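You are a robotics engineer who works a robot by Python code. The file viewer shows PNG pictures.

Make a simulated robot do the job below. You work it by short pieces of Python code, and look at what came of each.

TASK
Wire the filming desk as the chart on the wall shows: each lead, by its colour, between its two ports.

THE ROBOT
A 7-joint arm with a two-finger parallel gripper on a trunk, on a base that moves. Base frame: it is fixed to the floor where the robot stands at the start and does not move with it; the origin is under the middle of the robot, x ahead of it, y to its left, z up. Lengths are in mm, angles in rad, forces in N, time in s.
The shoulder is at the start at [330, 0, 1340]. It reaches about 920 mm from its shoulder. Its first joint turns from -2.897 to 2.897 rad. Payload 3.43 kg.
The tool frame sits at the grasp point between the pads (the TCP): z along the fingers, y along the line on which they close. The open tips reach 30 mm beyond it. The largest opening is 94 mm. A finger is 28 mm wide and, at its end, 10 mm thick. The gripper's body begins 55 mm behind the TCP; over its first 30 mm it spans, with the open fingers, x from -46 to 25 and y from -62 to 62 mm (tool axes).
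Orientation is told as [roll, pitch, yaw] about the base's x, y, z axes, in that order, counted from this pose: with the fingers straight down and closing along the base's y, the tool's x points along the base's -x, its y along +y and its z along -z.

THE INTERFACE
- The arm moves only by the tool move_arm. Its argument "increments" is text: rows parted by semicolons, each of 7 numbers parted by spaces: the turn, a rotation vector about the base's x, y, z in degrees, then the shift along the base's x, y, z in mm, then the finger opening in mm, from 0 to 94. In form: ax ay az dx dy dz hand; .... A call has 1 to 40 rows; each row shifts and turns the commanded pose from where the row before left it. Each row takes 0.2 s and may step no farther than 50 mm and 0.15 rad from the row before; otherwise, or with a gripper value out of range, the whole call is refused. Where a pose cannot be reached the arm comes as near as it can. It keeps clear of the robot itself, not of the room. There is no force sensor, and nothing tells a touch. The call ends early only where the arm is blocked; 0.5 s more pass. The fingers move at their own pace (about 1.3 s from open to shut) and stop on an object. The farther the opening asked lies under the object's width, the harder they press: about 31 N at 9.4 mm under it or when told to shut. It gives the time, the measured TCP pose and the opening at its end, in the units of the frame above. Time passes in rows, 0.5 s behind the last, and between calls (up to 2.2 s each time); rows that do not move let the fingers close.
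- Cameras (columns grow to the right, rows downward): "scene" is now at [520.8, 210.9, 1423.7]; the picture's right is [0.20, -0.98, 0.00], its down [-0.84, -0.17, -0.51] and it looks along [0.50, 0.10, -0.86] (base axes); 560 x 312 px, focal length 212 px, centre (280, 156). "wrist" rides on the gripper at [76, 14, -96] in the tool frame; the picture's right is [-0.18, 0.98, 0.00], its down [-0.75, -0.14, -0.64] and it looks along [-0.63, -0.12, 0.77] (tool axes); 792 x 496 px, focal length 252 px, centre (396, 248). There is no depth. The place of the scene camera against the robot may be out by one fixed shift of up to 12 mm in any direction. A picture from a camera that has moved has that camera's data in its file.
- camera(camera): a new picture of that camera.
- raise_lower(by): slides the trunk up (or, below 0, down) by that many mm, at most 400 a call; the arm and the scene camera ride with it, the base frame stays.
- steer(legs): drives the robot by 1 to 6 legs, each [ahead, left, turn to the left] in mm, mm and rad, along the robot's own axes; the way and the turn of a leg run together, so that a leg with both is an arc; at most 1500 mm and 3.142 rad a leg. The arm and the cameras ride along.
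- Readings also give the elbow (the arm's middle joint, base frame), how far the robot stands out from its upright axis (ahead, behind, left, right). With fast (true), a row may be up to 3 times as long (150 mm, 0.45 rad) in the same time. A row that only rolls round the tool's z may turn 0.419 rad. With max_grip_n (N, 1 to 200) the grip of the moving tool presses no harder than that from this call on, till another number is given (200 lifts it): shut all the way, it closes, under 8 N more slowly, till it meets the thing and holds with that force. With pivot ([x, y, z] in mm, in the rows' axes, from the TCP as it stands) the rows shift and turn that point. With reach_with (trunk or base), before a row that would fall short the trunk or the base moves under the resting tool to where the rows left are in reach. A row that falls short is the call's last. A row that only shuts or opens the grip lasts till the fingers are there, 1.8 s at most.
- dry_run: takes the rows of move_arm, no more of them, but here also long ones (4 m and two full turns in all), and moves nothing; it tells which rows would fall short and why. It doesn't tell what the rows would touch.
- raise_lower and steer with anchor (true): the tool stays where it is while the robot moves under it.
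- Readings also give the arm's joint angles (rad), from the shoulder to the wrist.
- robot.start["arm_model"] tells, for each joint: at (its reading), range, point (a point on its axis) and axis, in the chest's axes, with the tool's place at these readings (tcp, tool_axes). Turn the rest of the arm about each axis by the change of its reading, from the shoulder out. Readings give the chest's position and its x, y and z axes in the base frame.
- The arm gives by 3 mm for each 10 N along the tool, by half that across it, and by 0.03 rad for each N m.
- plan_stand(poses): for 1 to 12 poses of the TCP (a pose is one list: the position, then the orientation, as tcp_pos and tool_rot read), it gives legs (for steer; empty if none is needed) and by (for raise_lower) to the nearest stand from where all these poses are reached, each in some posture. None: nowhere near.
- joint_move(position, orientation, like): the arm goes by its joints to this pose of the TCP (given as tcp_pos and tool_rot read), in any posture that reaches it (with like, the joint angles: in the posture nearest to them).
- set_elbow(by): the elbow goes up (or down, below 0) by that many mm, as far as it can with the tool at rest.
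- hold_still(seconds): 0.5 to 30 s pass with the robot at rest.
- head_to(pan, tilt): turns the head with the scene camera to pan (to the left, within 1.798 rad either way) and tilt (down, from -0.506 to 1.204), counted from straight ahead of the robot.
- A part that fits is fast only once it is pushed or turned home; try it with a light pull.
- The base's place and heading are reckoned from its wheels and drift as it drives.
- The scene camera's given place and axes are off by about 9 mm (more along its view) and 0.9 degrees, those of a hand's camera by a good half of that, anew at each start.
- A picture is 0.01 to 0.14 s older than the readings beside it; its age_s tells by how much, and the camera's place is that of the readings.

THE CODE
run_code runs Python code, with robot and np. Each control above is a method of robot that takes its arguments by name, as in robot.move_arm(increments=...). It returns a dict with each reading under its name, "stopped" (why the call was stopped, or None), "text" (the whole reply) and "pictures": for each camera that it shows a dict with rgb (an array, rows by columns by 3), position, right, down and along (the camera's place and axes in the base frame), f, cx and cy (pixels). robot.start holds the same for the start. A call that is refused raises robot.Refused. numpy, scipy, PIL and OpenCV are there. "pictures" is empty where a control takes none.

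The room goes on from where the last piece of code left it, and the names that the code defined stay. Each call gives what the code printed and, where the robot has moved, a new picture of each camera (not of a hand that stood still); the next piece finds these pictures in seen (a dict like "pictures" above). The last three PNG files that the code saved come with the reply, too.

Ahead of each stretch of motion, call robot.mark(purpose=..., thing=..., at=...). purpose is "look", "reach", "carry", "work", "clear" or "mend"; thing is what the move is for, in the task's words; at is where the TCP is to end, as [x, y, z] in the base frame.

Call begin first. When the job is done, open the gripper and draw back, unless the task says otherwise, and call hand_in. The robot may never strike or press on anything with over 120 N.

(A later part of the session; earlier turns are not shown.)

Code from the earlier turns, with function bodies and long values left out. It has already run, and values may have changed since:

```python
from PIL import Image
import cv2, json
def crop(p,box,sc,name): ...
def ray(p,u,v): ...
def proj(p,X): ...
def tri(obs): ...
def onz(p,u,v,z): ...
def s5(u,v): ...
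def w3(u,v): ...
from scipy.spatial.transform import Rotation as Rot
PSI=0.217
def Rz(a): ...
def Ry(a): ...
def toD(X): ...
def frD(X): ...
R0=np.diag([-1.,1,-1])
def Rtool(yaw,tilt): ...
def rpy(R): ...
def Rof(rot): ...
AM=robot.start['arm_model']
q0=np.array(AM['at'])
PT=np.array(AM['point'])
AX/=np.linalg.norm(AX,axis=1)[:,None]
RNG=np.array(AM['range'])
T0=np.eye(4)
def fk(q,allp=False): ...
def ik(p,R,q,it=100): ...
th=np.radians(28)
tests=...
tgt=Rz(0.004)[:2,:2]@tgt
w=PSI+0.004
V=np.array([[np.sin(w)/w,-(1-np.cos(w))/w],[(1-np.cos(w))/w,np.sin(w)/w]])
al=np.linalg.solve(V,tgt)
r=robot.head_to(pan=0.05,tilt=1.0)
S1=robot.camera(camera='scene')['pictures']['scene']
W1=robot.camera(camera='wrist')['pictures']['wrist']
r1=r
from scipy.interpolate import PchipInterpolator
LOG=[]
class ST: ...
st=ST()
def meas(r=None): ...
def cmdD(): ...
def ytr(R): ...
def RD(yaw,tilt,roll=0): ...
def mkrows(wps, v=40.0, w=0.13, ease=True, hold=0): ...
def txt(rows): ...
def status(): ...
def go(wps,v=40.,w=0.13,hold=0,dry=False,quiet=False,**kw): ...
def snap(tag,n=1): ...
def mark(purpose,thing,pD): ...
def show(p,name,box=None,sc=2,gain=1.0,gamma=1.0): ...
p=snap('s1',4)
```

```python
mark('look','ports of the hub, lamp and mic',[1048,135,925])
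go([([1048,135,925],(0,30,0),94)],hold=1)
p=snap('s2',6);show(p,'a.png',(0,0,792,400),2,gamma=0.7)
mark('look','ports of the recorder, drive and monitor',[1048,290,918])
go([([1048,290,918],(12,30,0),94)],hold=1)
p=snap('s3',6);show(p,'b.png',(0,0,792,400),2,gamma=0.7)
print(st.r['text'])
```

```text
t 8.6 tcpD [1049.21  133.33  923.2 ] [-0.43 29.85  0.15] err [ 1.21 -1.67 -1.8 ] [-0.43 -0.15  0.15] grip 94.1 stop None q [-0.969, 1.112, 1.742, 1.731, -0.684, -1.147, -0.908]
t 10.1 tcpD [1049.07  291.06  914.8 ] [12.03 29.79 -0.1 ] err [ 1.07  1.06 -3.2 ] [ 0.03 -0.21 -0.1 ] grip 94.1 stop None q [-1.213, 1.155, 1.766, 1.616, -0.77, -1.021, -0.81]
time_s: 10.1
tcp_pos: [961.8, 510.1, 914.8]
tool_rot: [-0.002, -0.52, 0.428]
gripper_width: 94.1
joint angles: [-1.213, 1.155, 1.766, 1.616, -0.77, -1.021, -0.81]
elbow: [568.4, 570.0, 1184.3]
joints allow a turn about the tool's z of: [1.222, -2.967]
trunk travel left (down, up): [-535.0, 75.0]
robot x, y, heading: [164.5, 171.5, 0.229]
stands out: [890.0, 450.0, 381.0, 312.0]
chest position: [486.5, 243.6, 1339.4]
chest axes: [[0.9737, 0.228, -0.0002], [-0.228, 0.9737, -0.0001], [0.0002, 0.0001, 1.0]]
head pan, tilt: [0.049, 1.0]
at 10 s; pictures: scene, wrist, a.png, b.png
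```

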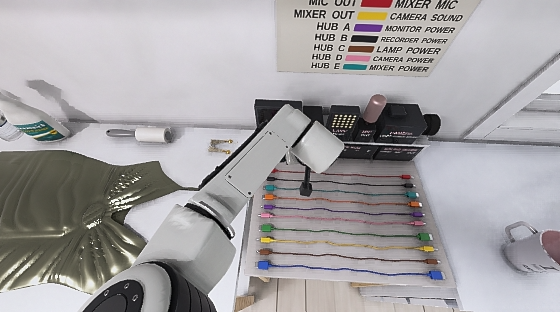

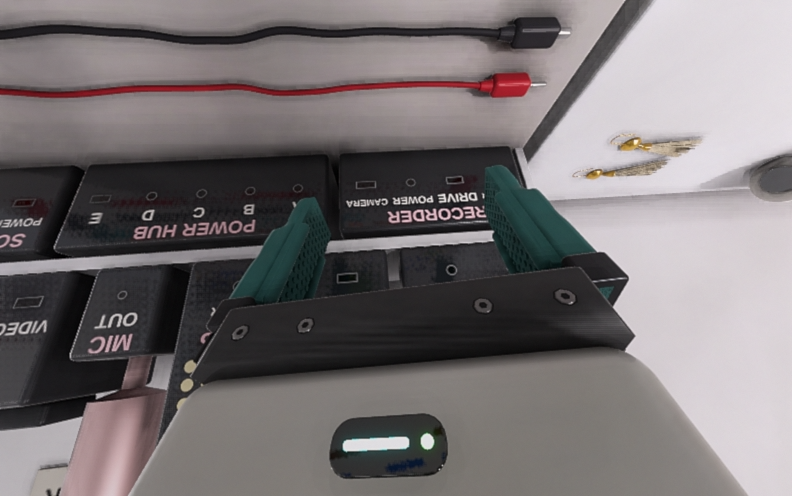

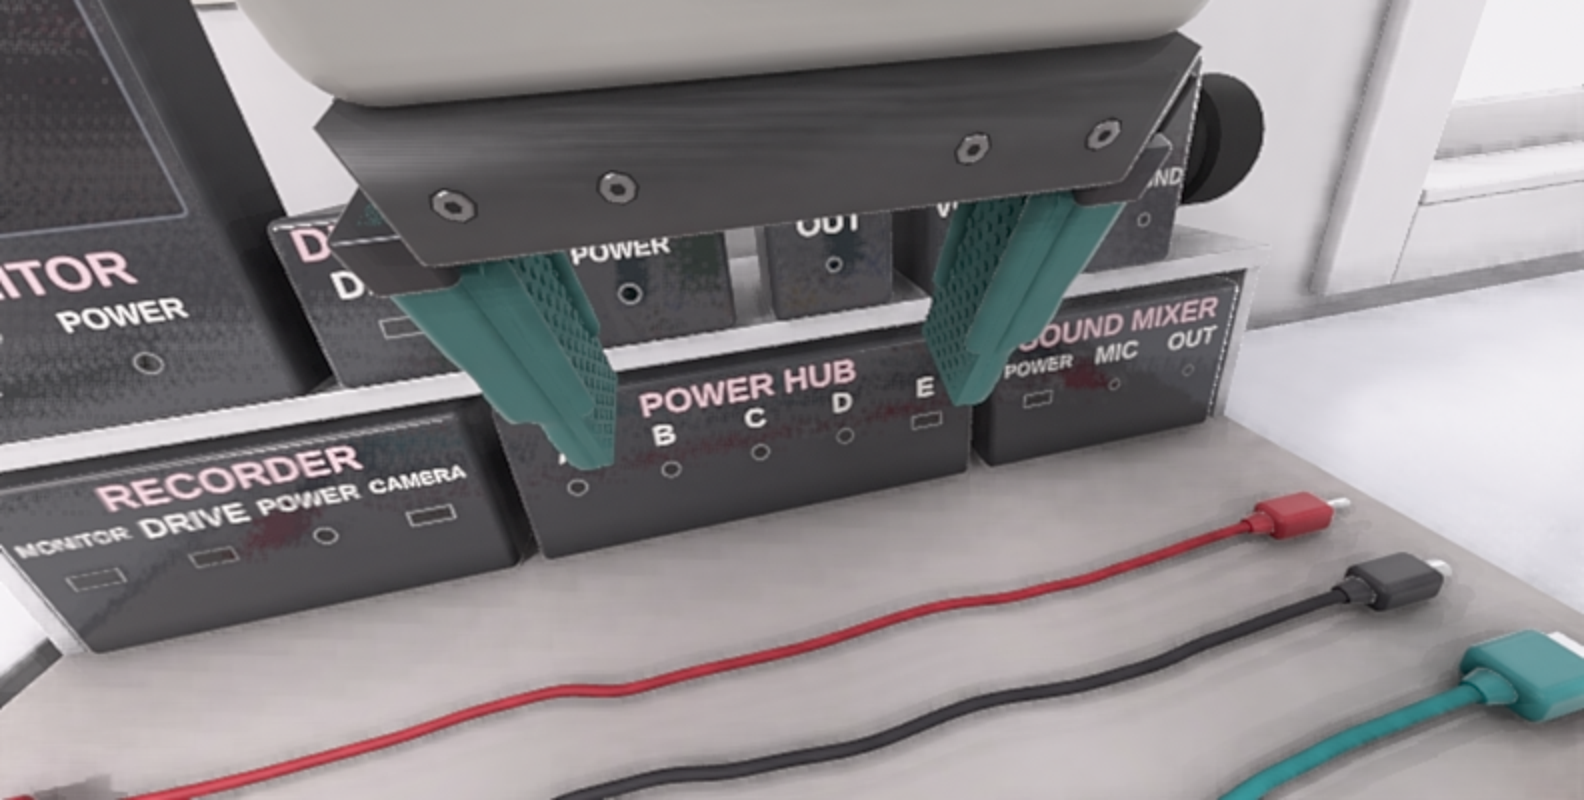

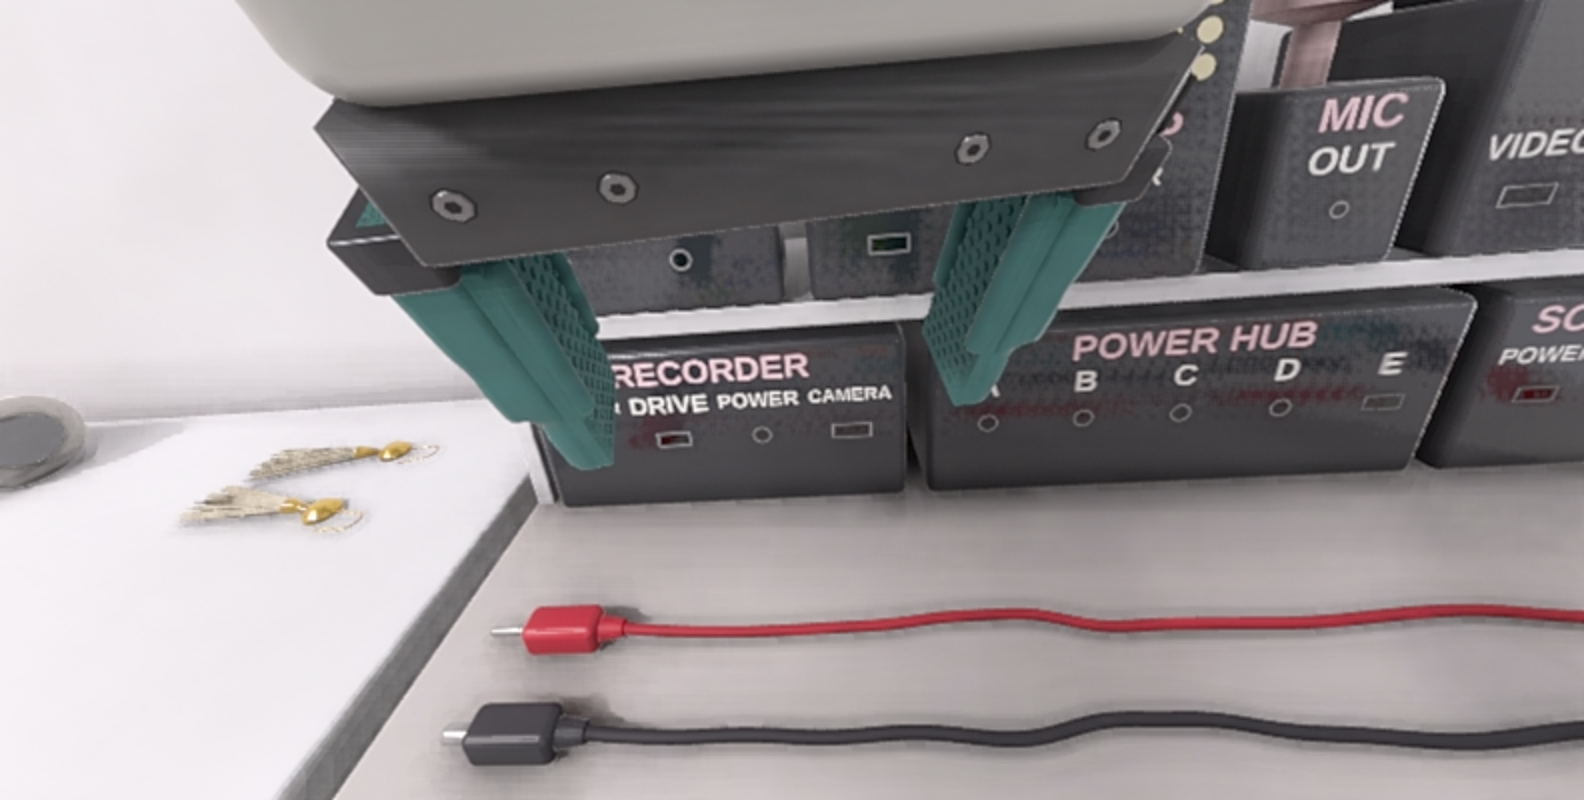

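```python
def camR(p): return np.array([p['right'],p['down'],p['along']],float).T
for p in LOG:
    R=Rof(p['rot']);print(p['tag'],R.T@(p['position']-p['tcp']),np.round(Rot.from_matrix(R.T@camR(p)).as_rotvec(),4)*100)
def inv2(u,v): return (792-u/2,400-v/2)
OB={}
PIC={p['tag']:p for p in LOG}
s1=dict(CV=(641,300),CP=(740,287),CS=(834,273),LP=(241,360),RC=(65,587),HA=(232,555),HB=(339,535),HC=(440,515),HD=(536,496),HE=(628,479),XP=(754,455),XM=(841,438),XO=(923,422))
s2=dict(MP=(148,363),LP=(630,293),MO=(834,264),CS=(1144,219),RM=(96,579),RD=(214,556),RP=(326,535),RC=(432,516),HA=(577,487),HB=(671,469),HC=(760,452),HD=(845,436),HE=(927,420),XP=(1038,399),XM=(1114,384),XO=(1188,370))
s3=dict(MP=(680,260),DD=(888,244),MO=(1339,209),CV=(1527,195),RD=(674,439),RP=(762,435),RC=(852,430),HA=(988,423),HB=(1083,418),HC=(1180,412),HD=(1280,408),HE=(1383,402),XP=(1536,394))
for k,(u,v) in s1.items(): OB.setdefault(k,{})['s1']=(792-u/2,400-v/2)
for k,(u,v) in s2.items(): OB.setdefault(k,{})['s2']=inv2(u,v)
for k,(u,v) in s3.items(): OB.setdefault(k,{})['s3']=inv2(u,v)
for k,o in OB.items():
    if len(o)>1:
        X,res=tri([(PIC[t],*uv) for t,uv in o.items()]);print(k,toD(X),res)
show(PIC['s3'],'a.png',(280,155,350,300),9,gamma=0.6)
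show(PIC['s3'],'b.png',(470,155,540,300),9,gamma=0.6)
```

```text
w1 [ 76.22  14.87 -95.5 ] [-50.65 -60.81 167.65]
s1 [ 77.19  14.84 -96.47] [-50.6  -60.9  167.58]
s2 [ 77.47  13.69 -96.65] [-50.64 -60.63 167.42]
s3 [ 77.83  13.95 -96.21] [-50.65 -60.86 167.71]
CV [1116.21   46.71  912.87] [array([-0.3, -1.4]), array([0. , 1.6])]
CS [1119.07  -29.02  912.96] [array([0. , 0.1]), array([ 0. , -0.1])]
LP [1116.7   183.06  912.75] [array([-0. , -0.1]), array([0. , 0.1])]
RC [1115.25  275.81  833.14] [array([ 0.4, -1.5]), array([-0.3,  0.3]), array([0.2, 0.9])]
HA [1115.55  219.76  833.54] [array([ 0.6, -1.2]), array([-0.7, -0.2]), array([0.5, 1.3])]
HB [1115.97  181.65  833.46] [array([ 0.4, -1. ]), array([-0.6, -0.4]), array([0.6, 1.4])]
HC [1116.37  143.76  833.71] [array([ 0.3, -1. ]), array([-0.5, -0.3]), array([0.7, 1.3])]
HD [1116.56  105.95  833.72] [array([ 0.2, -1.4]), array([-0.5, -0.4]), array([1. , 1.8])]
HE [1116.68   67.97  833.98] [array([ 0., -1.]), array([-0.4, -0.6]), array([0.9, 1.7])]
XP [1117.23   13.32  833.94] [array([ 0. , -0.9]), array([-0.6, -0.6]), array([1.4, 1.8])]
XM [1119.81  -27.15  833.52] [array([0., 0.]), array([ 0., -0.])]
XO [1119.57  -66.67  834.1 ] [array([-0., -0.]), array([0., 0.])]
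MP [1114.14  336.29  912.34] [array([-0.1, -0.2]), array([0. , 0.2])]
MO [1114.56  106.52  912.96] [array([-0.2, -0.8]), array([0. , 0.9])]
RD [1114.6   352.8   832.89] [array([-0. , -0.6]), array([0. , 0.5])]
RP [1114.68  314.2   832.88] [array([-0. , -0.7]), array([0. , 0.6])]
at 10 s; pictures: a.png, b.png
```

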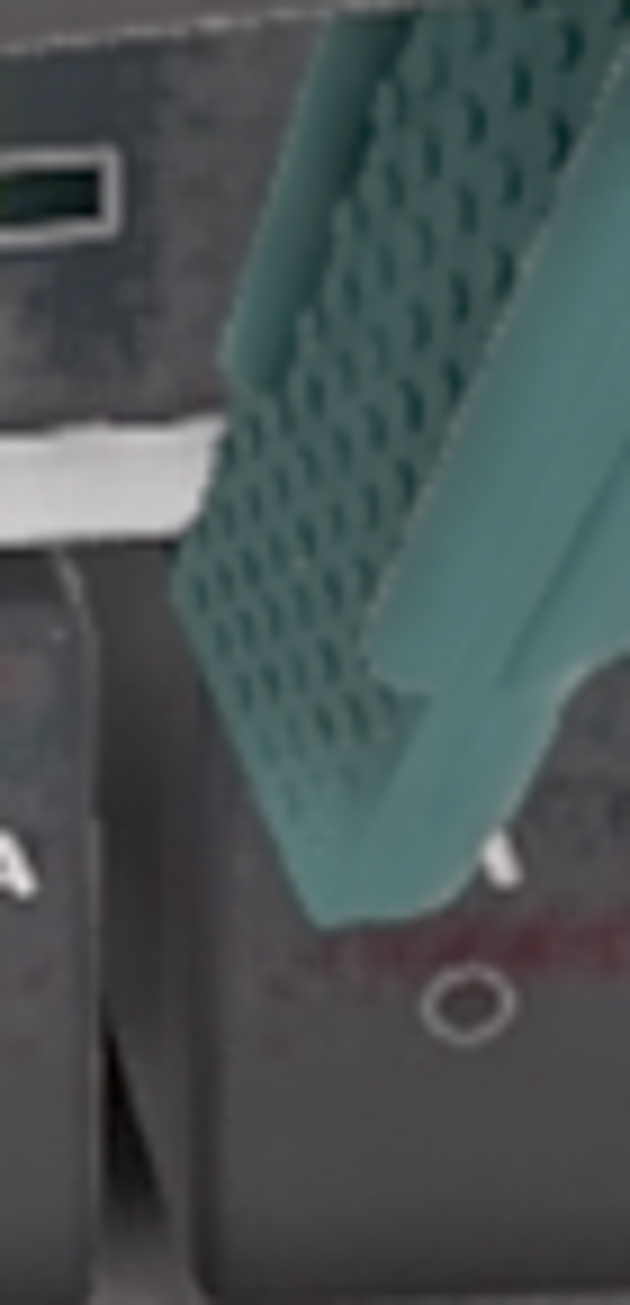

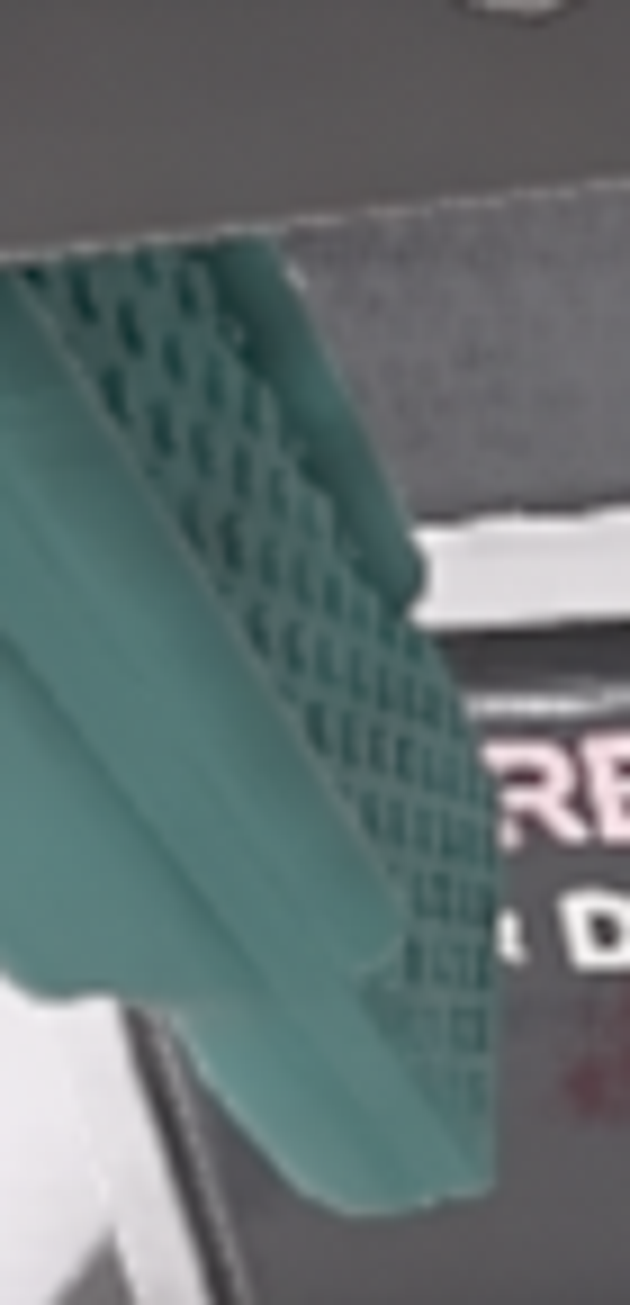

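```python
r=robot.camera(camera='wrist');print(r['text']);print(r.keys());print({a:b for a,b in r['pictures']['wrist'].items() if a!='rgb'})
print(LOG[-1]['position'],LOG[-1]['along']*100)
print(np.abs(r['pictures']['wrist']['rgb'].astype(float)-LOG[-1]['f32']).mean())
Rm0=Rot.from_rotvec([-.5064,-.608,1.676]).as_matrix();tm0=np.array([76.6,14.4,-96.])
def cray(u,v): return np.array([(u-396)/252.2,(v-248)/252.2,1])
for (u,v,y) in [(314.7,197.2,-47),(331.1,234.4,-47),(309.4,226.7,-47),(325.8,260,-47),(485.3,167.6,47),(484.1,212.8,47),(495,196.7,47),(492.4,236.7,47)]:
    d=Rm0@cray(u,v);print(tm0+d*(y-tm0[1])/d[1], tm0+d*(30-tm0[2])/d[2])
```

```text
taken
dict_keys(['stopped', 'text', 'taken', 'pictures'])
{'position': array([851. , 475.1, 959.6]), 'right': array([-0.26,  0.96,  0.09]), 'down': array([0.36, 0.01, 0.93]), 'along': array([ 0.89,  0.28, -0.35]), 'f': 252.2, 'cx': 396.0, 'cy': 248.0, 'age_s': 0.036}
[851.  475.1 959.6] [ 89.42  27.69 -35.15]
1.7055562215864062
[ 12.98 -47.    39.77] [ 17.56 -42.58  30.  ]
[-15.44 -47.    39.86] [ -8.76 -42.54  30.  ]
[  6.63 -47.    17.95] [ -0.77 -53.49  30.  ]
[-18.57 -47.    17.83] [-28.74 -53.56  30.  ]
[22.81 47.   18.66] [17.48 50.22 30.  ]
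[-1.53 47.   17.4 ] [-10.21  50.62  30.  ]
[16.4  47.    2.26] [-0.6  56.21 30.  ]
[-5.46 47.    1.8 ] [-29.13  56.4   30.  ]
at 10 s; pictures: none, as the robot has not moved
```

```python
from scipy.ndimage import map_coordinates, gaussian_filter
from scipy.optimize import least_squares, minimize
F=252.2
def nomcam(p): return toD(p['position']),Rz(-PSI)@Rot.from_matrix(camR(p)).as_matrix()
def pj(cam,X):
    d=(np.asarray(X,float)-cam[0])@cam[1]
    return np.stack([396+F*d[...,0]/d[...,2],248+F*d[...,1]/d[...,2]],-1)
def bp(cam,uv,axis,val):
    uv=np.asarray(uv,float);d=np.stack([(uv[...,0]-396)/F,(uv[...,1]-248)/F,np.ones(uv.shape[:-1])],-1)@cam[1].T
    return cam[0]+d*((val-cam[0][axis])/d[...,axis])[...,None]
def samp(img,uv,order=3):
    c=[uv[...,1]-0.5,uv[...,0]-0.5]
    if img.ndim==2: return map_coordinates(img,c,order=order,mode='nearest')
    return np.stack([map_coordinates(img[...,k],c,order=order,mode='nearest') for k in range(3)],-1)
def ortho(p,cam,xf,y0,y1,z0,z1,res):
    Y,Z=np.meshgrid(np.arange(y0,y1,-res),np.arange(z0,z1,-res))
    return samp(p['f32'],pj(cam,np.stack([np.full_like(Y,xf),Y,Z],-1)))
def sv(a,name,gamma=0.7): Image.fromarray(np.clip(255*(np.clip(a,0,255)/255)**gamma,0,255).astype(np.uint8)).save(name)
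sv(np.vstack([ortho(PIC[t],nomcam(PIC[t]),1116.,430,-110,950,785,0.36) for t in('s1','s2','s3')]),'a.png')
```

```text
at 10 s; pictures: a.png
```

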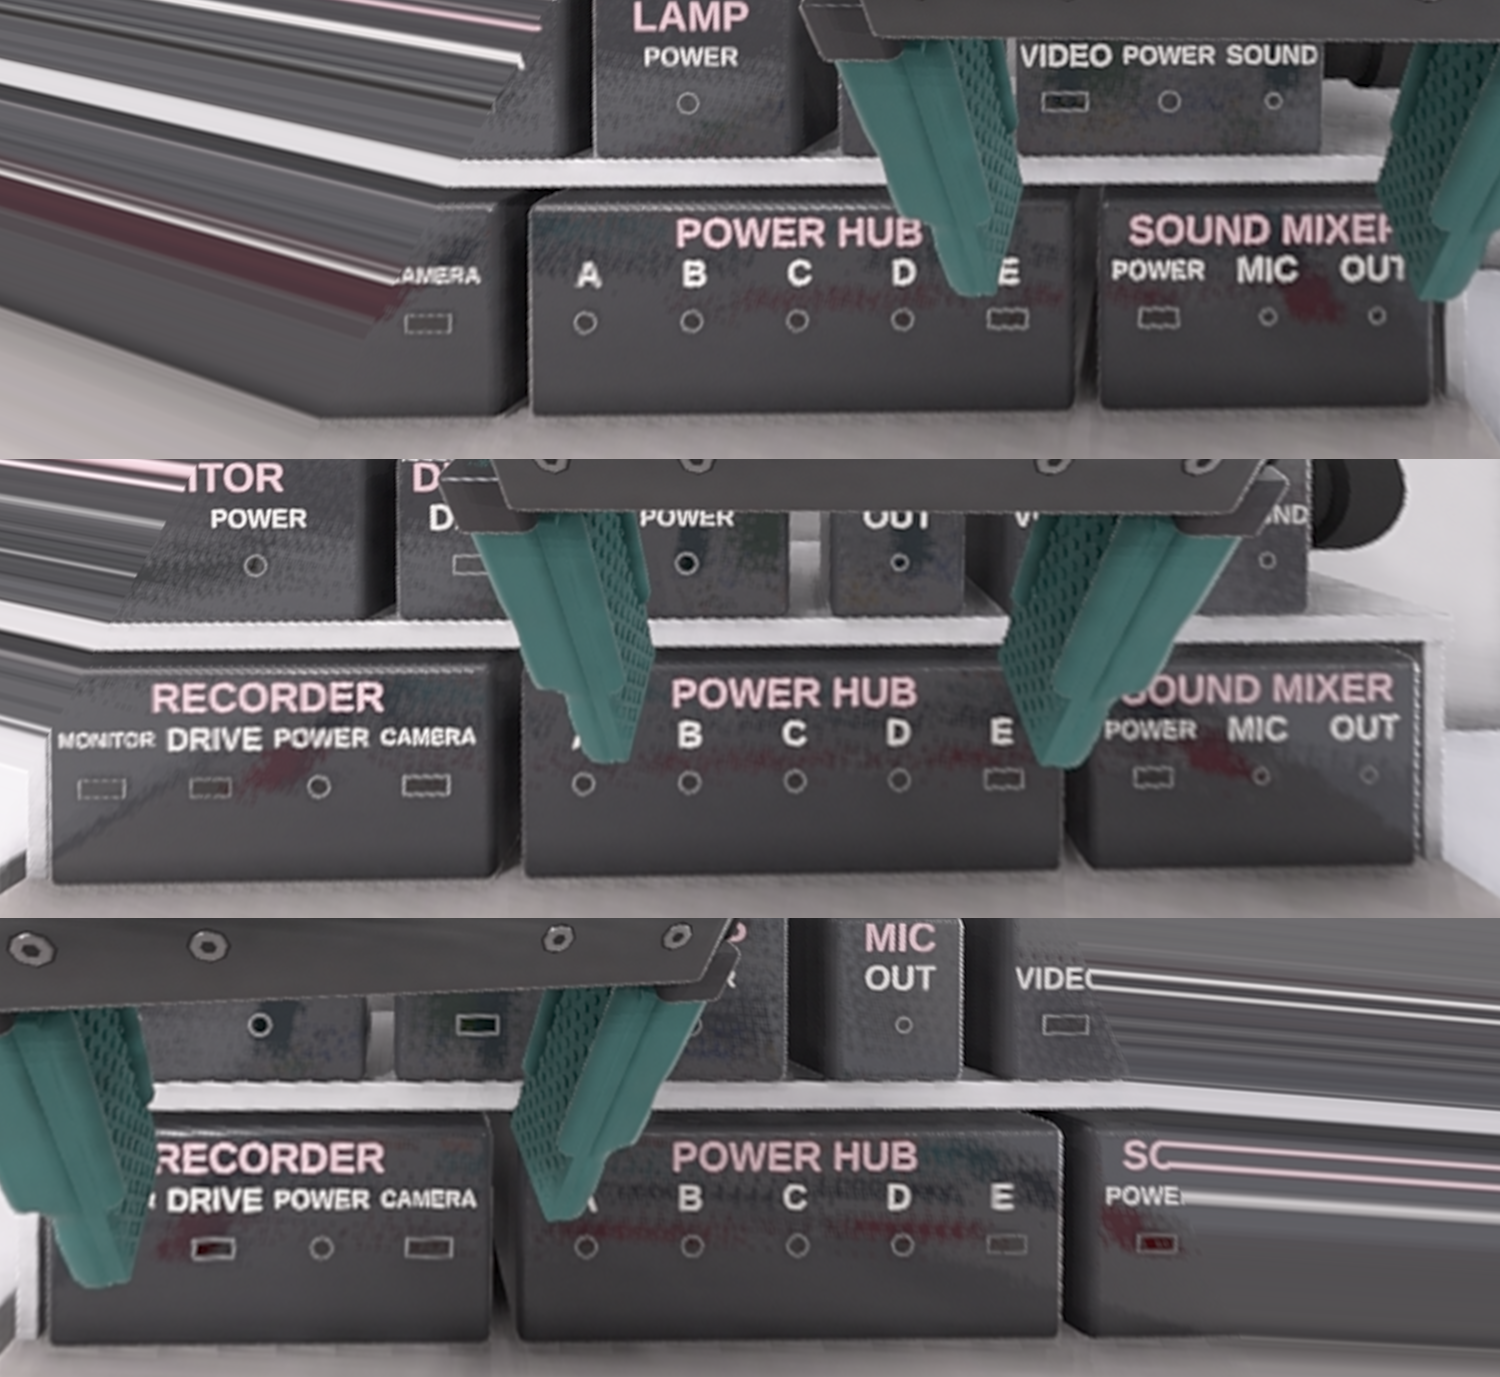

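```python
PTYPE=dict(MV='h',MP='b',DD='u',LP='b',MO='a',CV='h',CP='b',CS='a',RM='h',RD='u',RP='b',RC='h',HA='b',HB='b',HC='b',HD='b',HE='u',XP='u',XM='a',XO='a')
UP=['MV','MP','DD','LP','MO','CV','CP','CS']
def outline(t,dl=0):
    if t in 'ab':
        r=dict(a=2.85,b=3.85)[t]+dl;a=np.arange(40)*2*np.pi/40;return np.c_[r*np.cos(a),r*np.sin(a)]
    w=dict(h=8.1,u=7.1)[t]+dl;h=3.3+dl
    a=np.linspace(-1,1,16)*0.85;b=np.linspace(-1,1,12)*0.7
    return np.vstack([np.c_[a*w,0*a+h],np.c_[a*w,0*a-h],np.c_[0*b+w,b*h],np.c_[0*b-w,b*h]])
def gray(p):
    if 'gray' not in p: p['gray']=p['f32'].mean(2)
    return p['gray']
from scipy.ndimage import spline_filter
def sgray(p):
    if 'sg' not in p: p['sg']=spline_filter(np.sqrt(p['f32'].mean(2)),3,mode='nearest')
    return p['sg']
def ss(p,uv): return map_coordinates(sgray(p),[uv[...,1]-0.5,uv[...,0]-0.5],order=3,mode='nearest',prefilter=False)
def port_score(p,cam,X,t,d):
    out=0
    for dl,wt in((0,1),(1.3,-0.5),(-1.3,-0.5)):
        o=outline(t,dl);P=np.asarray(X)+np.c_[np.zeros(len(o)),o]
        P=P[None]+np.c_[np.zeros(len(d)),d][:,None]
        out=out+wt*ss(p,pj(cam,P))
    return out
def find_port(p,cam,X,t,rad=2.0):
    g=np.arange(-rad,rad+.01,0.25);d=np.array([(a,b) for a in g for b in g])
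    s=np.clip(port_score(p,cam,X,t,d),-2,2.5).mean(1);d0=d[s.argmax()]
    g=np.arange(-.3,.31,0.05);d=d0+np.array([(a,b) for a in g for b in g])
    S=port_score(p,cam,X,t,d);s=S.mean(1);i=s.argmax()
    return pj(cam,np.asarray(X)+np.r_[0,d[i]]),s[i],(S[i]>0.1).mean()
OB2={}
for k,o in OB.items():
    for t,uv in o.items():
        cam=nomcam(PIC[t]);X=bp(cam,uv,0,1116.)
        uv2,s,fr=find_port(PIC[t],cam,X,PTYPE[k],1.5);OB2.setdefault(k,{})[t]=uv2
        print(k,t,uv2-uv,round(s,2),round(fr,2),end=' | ')
    print()
show(PIC['w1'],'a.png',(300,0,792,350),3,gamma=0.7)
```

```text
CV s1 [-0.13 -0.62] 3.44 1.0 | CV s3 [-0.19 -0.13] 2.79 1.0 | 
CP s1 [0.01 0.06] 2.3 1.0 | 
CS s1 [-0.06  0.01] 2.5 1.0 | CS s2 [ 0.   -0.35] 1.76 1.0 | 
LP s1 [ 0.01 -0.14] 2.38 1.0 | LP s2 [ 0.03 -0.53] 3.91 1.0 | 
RC s1 [ 0.03 -0.29] 2.09 1.0 | RC s2 [0.24 0.22] 3.57 1.0 | RC s3 [ 0.05 -0.2 ] 2.93 1.0 | 
HA s1 [-0.04 -0.32] 2.55 1.0 | HA s2 [-0.49 -0.32] 2.6 1.0 | HA s3 [ 0.01 -0.15] 2.1 1.0 | 
HB s1 [0.17 0.18] 2.51 1.0 | HB s2 [-0.3  -0.25] 2.3 1.0 | HB s3 [-0.18 -0.04] 1.94 1.0 | 
HC s1 [ 0.11 -0.23] 2.04 1.0 | HC s2 [-0.3  -0.04] 2.17 1.0 | HC s3 [-0.29 -0.46] 2.02 1.0 | 
HD s1 [-0.11 -0.33] 2.18 1.0 | HD s2 [-0.17 -0.02] 1.7 1.0 | HD s3 [-0.25  0.17] 2.21 1.0 | 
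HE s1 [-0.32 -0.04] 2.72 1.0 | HE s2 [ 0.21 -0.23] 1.85 1.0 | HE s3 [-0.01 -0.16] 1.31 1.0 | 
XP s1 [-0.28  0.05] 2.45 1.0 | XP s2 [-0.15  0.03] 1.68 1.0 | XP s3 [ 0.13 -0.12] 1.72 1.0 | 
XM s1 [-0.11 -0.07] 1.97 1.0 | XM s2 [-0.36 -0.12] 1.27 1.0 | 
XO s1 [-0.52 -0.09] 1.93 1.0 | XO s2 [-0.11 -0.11] 0.83 1.0 | 
MP s2 [-0.34 -0.25] 3.28 1.0 | MP s3 [-0.32  0.02] 4.33 1.0 | 
MO s2 [-0.08 -0.3 ] 3.36 1.0 | MO s3 [-0.19 -0.41] 2.58 1.0 | 
RM s2 [-0.35 -0.45] 1.91 1.0 | 
RD s2 [-0.17 -0.64] 2.12 1.0 | RD s3 [-0.35 -0.32] 3.4 1.0 | 
RP s2 [ 0.02 -0.38] 3.13 1.0 | RP s3 [-0.17  0.01] 2.16 1.0 | 
DD s3 [-0.62 -0.09] 4.57 1.0 |
at 10 s; pictures: a.png
```

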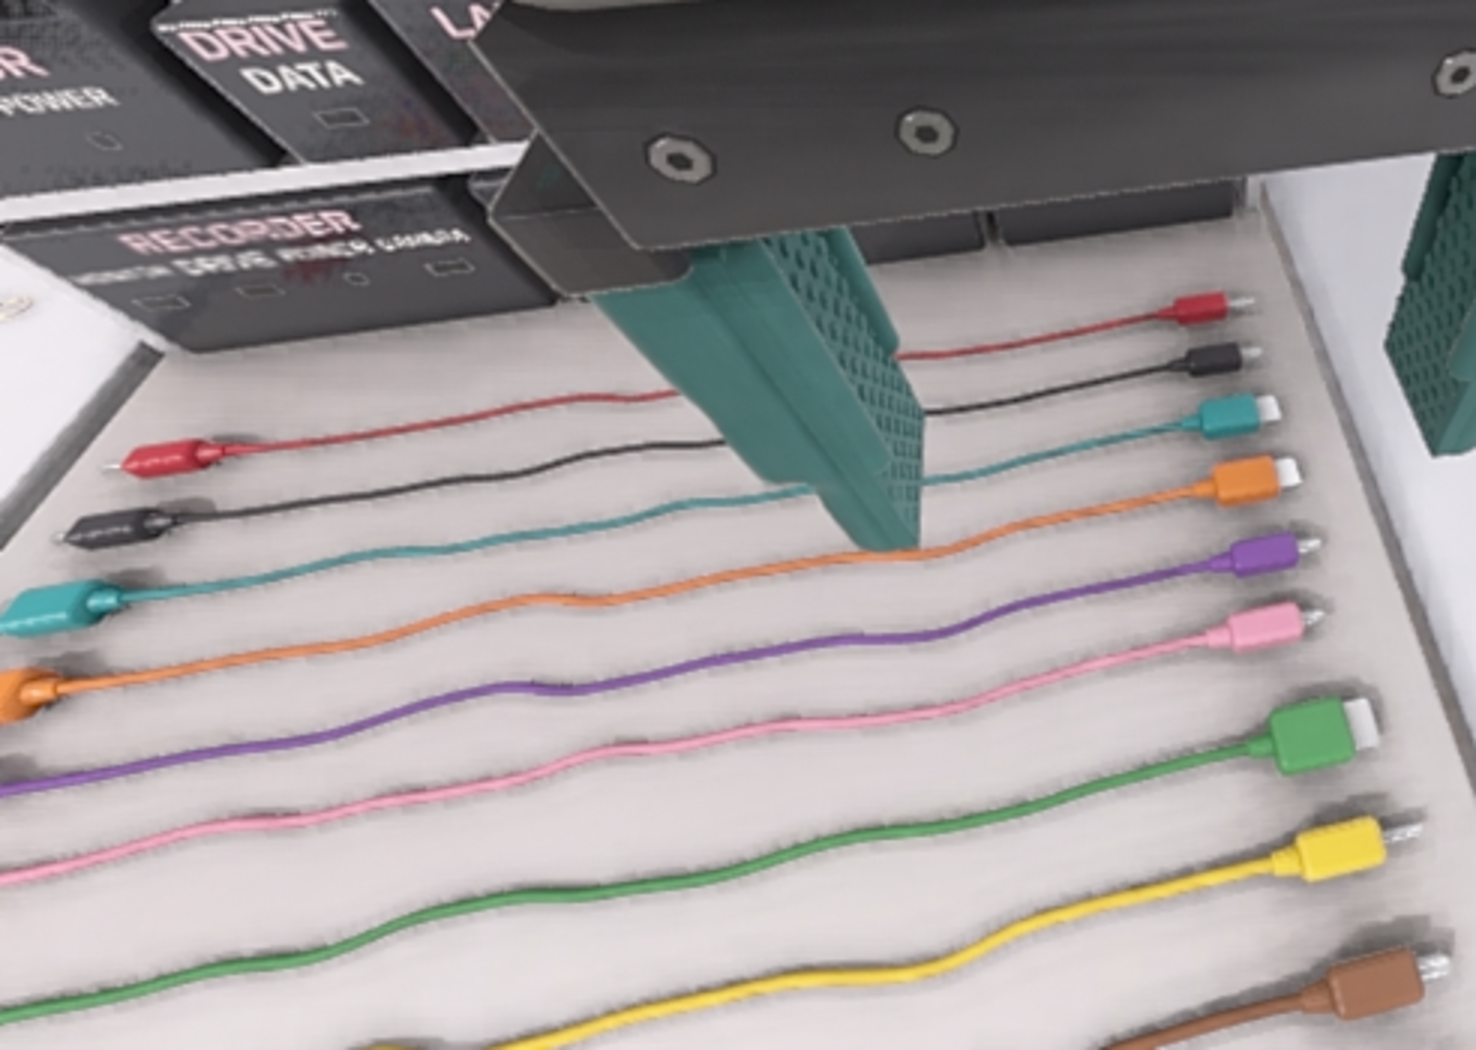

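```python
for k,(x,y) in dict(MP=(104,141),DD=(342,118),RM=(160,303),RD=(260,290),RP=(357,278),RC=(449,267)).items():
    uv=np.array([792-x/3,350-y/3]);cam=nomcam(PIC['w1'])
    uv2,s,fr=find_port(PIC['w1'],cam,bp(cam,uv,0,1116.),PTYPE[k],1.5);OB2[k]['w1']=uv2;print(k,uv2-uv,s)
for t in PIC: PIC[t]['obs']={k:o[t] for k,o in OB2.items() if t in o}
def rv(v): return Rot.from_rotvec(v).as_matrix()
NOM_t=np.array([77.0,14.35,-96.15]);NOM_R=rv([-.5064,-.608,1.676])
def tool_prior(p):
    # mean of the two readings of the tool pose (desk frame)
    p1,R1=toD(p['tcp']),Rz(-PSI)@Rof(p['rot'])
    c,Rc=nomcam(p);R2=Rc@NOM_R.T;p2=c-R2@NOM_t
    R=R1@rv(Rot.from_matrix(R1.T@R2).as_rotvec()*0.5)
    return (p1+p2)/2,R
FING=[((314.7,197.2),(14,-47,30)),((331.1,234.4),(-14,-47,30)),((485.3,167.6),(14,47,30)),((484.1,212.8),(-14,47,30))]
KEYS=list(PTYPE)
class CAL: pass
def portX(k,c=None):
    c=c or CAL
    y=c.py[k];return np.array([c.xf+c.sl*(y-160),y,(c.zu if k in UP else c.zl)+c.sz*(y-160)])
def BA(pics,verbose=True,fw=1.5,freef=False):
    global F
    pr=[tool_prior(p) for p in pics]
    y0=np.array([dict(MV=381,MP=336,DD=258,LP=183,MO=106,CV=47,CP=9,CS=-29,RM=391,RD=353,RP=314,RC=276,HA=220,HB=182,HC=144,HD=106,HE=68,XP=13,XM=-26,XO=-65)[k] for k in KEYS],float)
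    def unpack(x):
        c=CAL if x is None else ST()
        c.tm=NOM_t+x[:3];c.Rm=NOM_R@rv(x[3:6]/100);c.xf=1116+x[6];c.sl=x[7]/100;c.zl=833+x[8];c.zu=913+x[9];c.sz=x[10]/100
        c.py=dict(zip(KEYS,y0+x[12:32]));c.f=252.2+(x[11] if freef else 0)
        return c
    def res(x):
        global F
        c=unpack(x);F=c.f;out=[x[:3]/5,x[3:6]/0.6,x[10:11]/0.05,x[11:12]/2,x[12:32]/20]
        for i,p in enumerate(pics):
            e=x[32+6*i:38+6*i];tp=pr[i][0]+e[:3];tR=rv(e[3:]/100)@pr[i][1]
            cam=(tp+tR@c.tm,tR@c.Rm);out+=[e[:3]/0.5,e[3:]/0.15]
            ks=list(p['obs'])
            if ks:
                d=(pj(cam,[portX(k,c) for k in ks])-np.array([p['obs'][k] for k in ks])).ravel();out.append(d/0.15)
            p['_e']=e;p['_d']=d if ks else np.zeros(1);p['_cam']=cam
        for uv,X in FING: out.append((pj((c.tm,c.Rm),X)-uv)/fw)
        return np.concatenate(out)
    s=least_squares(res,np.zeros(32+6*len(pics)),loss='soft_l1',f_scale=2.)
    rr=res(s.x);c=unpack(s.x)
    for a,b in c.__dict__.items(): setattr(CAL,a,b)
    sd=np.sqrt(np.diag(np.linalg.inv(s.jac.T@s.jac)))
    for p in pics: p['cam']=p['_cam']
    if verbose:
        print('x',s.x[:12],'\nsd',sd[:12]);print({k:round(v,2) for k,v in c.py.items()})
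        for p in pics[-12:]: print(p['tag'],p['_e'],'rms',p['_d'].std().round(3),len(p['obs']))
        print('fing',rr[-2*len(FING):]*fw)
BA(LOG,freef=True);BA(LOG)
```

```text
MP [ 0.26 -0.07] 0.6067611107234976
DD [ 0.2  -0.02] 1.2309127792206476
RM [-0.71 -0.12] 0.6967244939970189
RD [-0.2  -0.38] 0.513118470960632
RP [ 0.04 -0.38] 0.7092306531518217
RC [-0.42 -0.18] 0.9777997270026164
x [-3.68 -4.05 -1.85  0.25  0.23 -0.17  2.63 -1.54  3.36  2.6  -0.   -0.41] 
sd [0.66 0.49 1.22 0.19 0.17 0.13 1.04 0.21 0.87 0.79 0.05 0.94]
{'MV': np.float64(381.0), 'MP': np.float64(333.11), 'DD': np.float64(255.81), 'LP': np.float64(179.78), 'MO': np.float64(102.49), 'CV': np.float64(43.36), 'CP': np.float64(5.29), 'CS': np.float64(-32.97), 'RM': np.float64(387.23), 'RD': np.float64(349.16), 'RP': np.float64(311.02), 'RC': np.float64(272.98), 'HA': np.float64(216.86), 'HB': np.float64(178.68), 'HC': np.float64(140.65), 'HD': np.float64(102.59), 'HE': np.float64(64.41), 'XP': np.float64(9.23), 'XM': np.float64(-30.91), 'XO': np.float64(-71.12)}
w1 [ 0.24  0.09 -0.03 -0.01  0.03 -0.02] rms 0.085 6
s1 [-0.07 -0.19 -0.04  0.08  0.01  0.13] rms 0.046 13
s2 [-0.45  0.03  0.09  0.08 -0.02 -0.07] rms 0.049 16
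s3 [ 0.25  0.12 -0.03 -0.16 -0.03 -0.01] rms 0.041 13
fing [ 0.16 -0.62  0.67  1.17 -0.07 -0.4  -0.87 -0.33]
x [-3.54 -4.05 -2.19  0.31  0.24 -0.18  2.6  -1.56  3.32  2.59  0.   -0.  ] 
sd [0.58 0.49 0.94 0.13 0.17 0.12 1.05 0.2  0.87 0.79 0.05 2.  ]
{'MV': np.float64(381.0), 'MP': np.float64(333.12), 'DD': np.float64(255.81), 'LP': np.float64(179.77), 'MO': np.float64(102.47), 'CV': np.float64(43.33), 'CP': np.float64(5.26), 'CS': np.float64(-33.01), 'RM': np.float64(387.24), 'RD': np.float64(349.17), 'RP': np.float64(311.02), 'RC': np.float64(272.98), 'HA': np.float64(216.85), 'HB': np.float64(178.67), 'HC': np.float64(140.63), 'HD': np.float64(102.56), 'HE': np.float64(64.38), 'XP': np.float64(9.19), 'XM': np.float64(-30.96), 'XO': np.float64(-71.17)}
w1 [ 0.27  0.12  0.01  0.    0.02 -0.01] rms 0.091 6
s1 [-0.06 -0.22 -0.04  0.07  0.01  0.12] rms 0.046 13
s2 [-0.45  0.03  0.08  0.07 -0.02 -0.08] rms 0.049 16
s3 [ 0.22  0.11 -0.05 -0.15 -0.02 -0.  ] rms 0.04 13
fing [ 0.25 -0.64  0.71  1.14 -0.16 -0.35 -0.93 -0.33]
at 10 s; pictures: none, as the robot has not moved
```

```python
PSI=0.2326
Y0=dict(MV=360,MP=315.7,DD=238.4,LP=162.4,MO=85,CV=26,CP=-12,CS=-50.4,RM=369.8,RD=331.7,RP=293.6,RC=255.6,HA=199.4,HB=161.2,HC=123.2,HD=85.1,HE=47,XP=-8.2,XM=-48.4,XO=-88.6)
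def BA(pics,verbose=True,fw=1.5,nshow=6):
    pr=[tool_prior(p) for p in pics]
    y0=np.array([Y0[k] for k in KEYS],float)
    def unpack(x):
        c=ST()
        c.tm=NOM_t+x[:3];c.Rm=NOM_R@rv(x[3:6]/100);c.xf=1121+x[6];c.sl=x[7]/100;c.zl=836+x[8];c.zu=915+x[9];c.sz=x[10]/100
        c.py=dict(zip(KEYS,y0+x[12:32]))
        return c
    def res(x):
        c=unpack(x);out=[x[:3]/5,x[3:6]/0.6,x[10:11]/0.05,x[11:12]/2,x[12:32]/20]
        for i,p in enumerate(pics):
            e=x[32+6*i:38+6*i];tp=pr[i][0]+e[:3];tR=rv(e[3:]/100)@pr[i][1]
            cam=(tp+tR@c.tm,tR@c.Rm);out+=[e[:3]/0.5,e[3:]/0.15]
            ks=list(p['obs'])
            if ks:
                d=(pj(cam,[portX(k,c) for k in ks])-np.array([p['obs'][k] for k in ks])).ravel();out.append(d/0.12)
            p['_e']=e;p['_d']=d if ks else np.zeros(1);p['_cam']=cam
        for uv,X in FING: out.append((pj((c.tm,c.Rm),X)-uv)/fw)
        return np.concatenate(out)
    s=least_squares(res,np.zeros(32+6*len(pics)),loss='soft_l1',f_scale=2.)
    rr=res(s.x);c=unpack(s.x)
    for a,b in c.__dict__.items(): setattr(CAL,a,b)
    sd=np.sqrt(np.diag(np.linalg.inv(s.jac.T@s.jac)))
    for p in pics: p['cam']=p['_cam']
    if verbose:
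        print('x',s.x[:12],'\nsd',sd[:12]);print({k:round(float(v),2) for k,v in c.py.items()})
        for p in pics[-nshow:]: print(p['tag'],p['_e'],'rms',p['_d'].std().round(3),len(p['obs']))
        print('fing',rr[-2*len(FING):]*fw)
F=252.2
BA(LOG)
def tile(items,name,sc=8,half=(45,25),gamma=0.8,ncol=2,over=None):
    ims=[]
    for j,(p,c) in enumerate(items):
        u0,v0=int(c[0])-half[0],int(c[1])-half[1]
        a=np.clip(255*(p['f32']/255)**gamma,0,255).astype(np.uint8)
        im=np.array(Image.fromarray(a).crop((u0,v0,u0+2*half[0],v0+2*half[1])).resize((2*half[0]*sc,2*half[1]*sc),Image.BICUBIC))
        if over is not None and over[j] is not None:
            for pts,col in over[j]:
                for q in np.asarray(pts).reshape(-1,2):
                    cv2.circle(im,(int(round((q[0]-u0)*sc-.5)),int(round((q[1]-v0)*sc-.5))),1,col,-1)
        ims.append(im[::-1,::-1])
    while len(ims)%ncol: ims.append(ims[0]*0)
    Image.fromarray(np.vstack([np.hstack(ims[i:i+ncol]) for i in range(0,len(ims),ncol)])).save(name)
tile([(PIC['s3'],(512,85)),(PIC['s3'],(538,33)),(PIC['s1'],(305,105)),(PIC['s1'],(282,64)),(PIC['w1'],(352,105)),(PIC['w1'],(345,68))],'a.png')
```

```text
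x [-3.52 -4.06 -2.27  0.31  0.23 -0.18 -0.09  0.01  0.37  0.65 -0.   -0.  ] 
sd [0.58 0.49 0.93 0.12 0.17 0.12 1.03 0.19 0.86 0.78 0.05 2.  ]
{'MV': 360.0, 'MP': 315.64, 'DD': 238.32, 'LP': 162.24, 'MO': 84.92, 'CV': 25.74, 'CP': -12.34, 'CS': -50.61, 'RM': 369.77, 'RD': 331.68, 'RP': 293.53, 'RC': 255.49, 'HA': 199.34, 'HB': 161.14, 'HC': 123.09, 'HD': 85.0, 'HE': 46.81, 'XP': -8.4, 'XM': -48.56, 'XO': -88.78}
w1 [ 0.33  0.15 -0.    0.    0.04  0.  ] rms 0.087 6
s1 [-0.09 -0.3  -0.04  0.08  0.    0.13] rms 0.045 13
s2 [-0.49  0.01  0.09  0.07 -0.03 -0.09] rms 0.048 16
s3 [ 0.22  0.13 -0.05 -0.16 -0.02 -0.02] rms 0.038 13
fing [ 0.36 -0.67  0.8   1.08 -0.15 -0.39 -0.92 -0.38]
at 10 s; pictures: a.png
```

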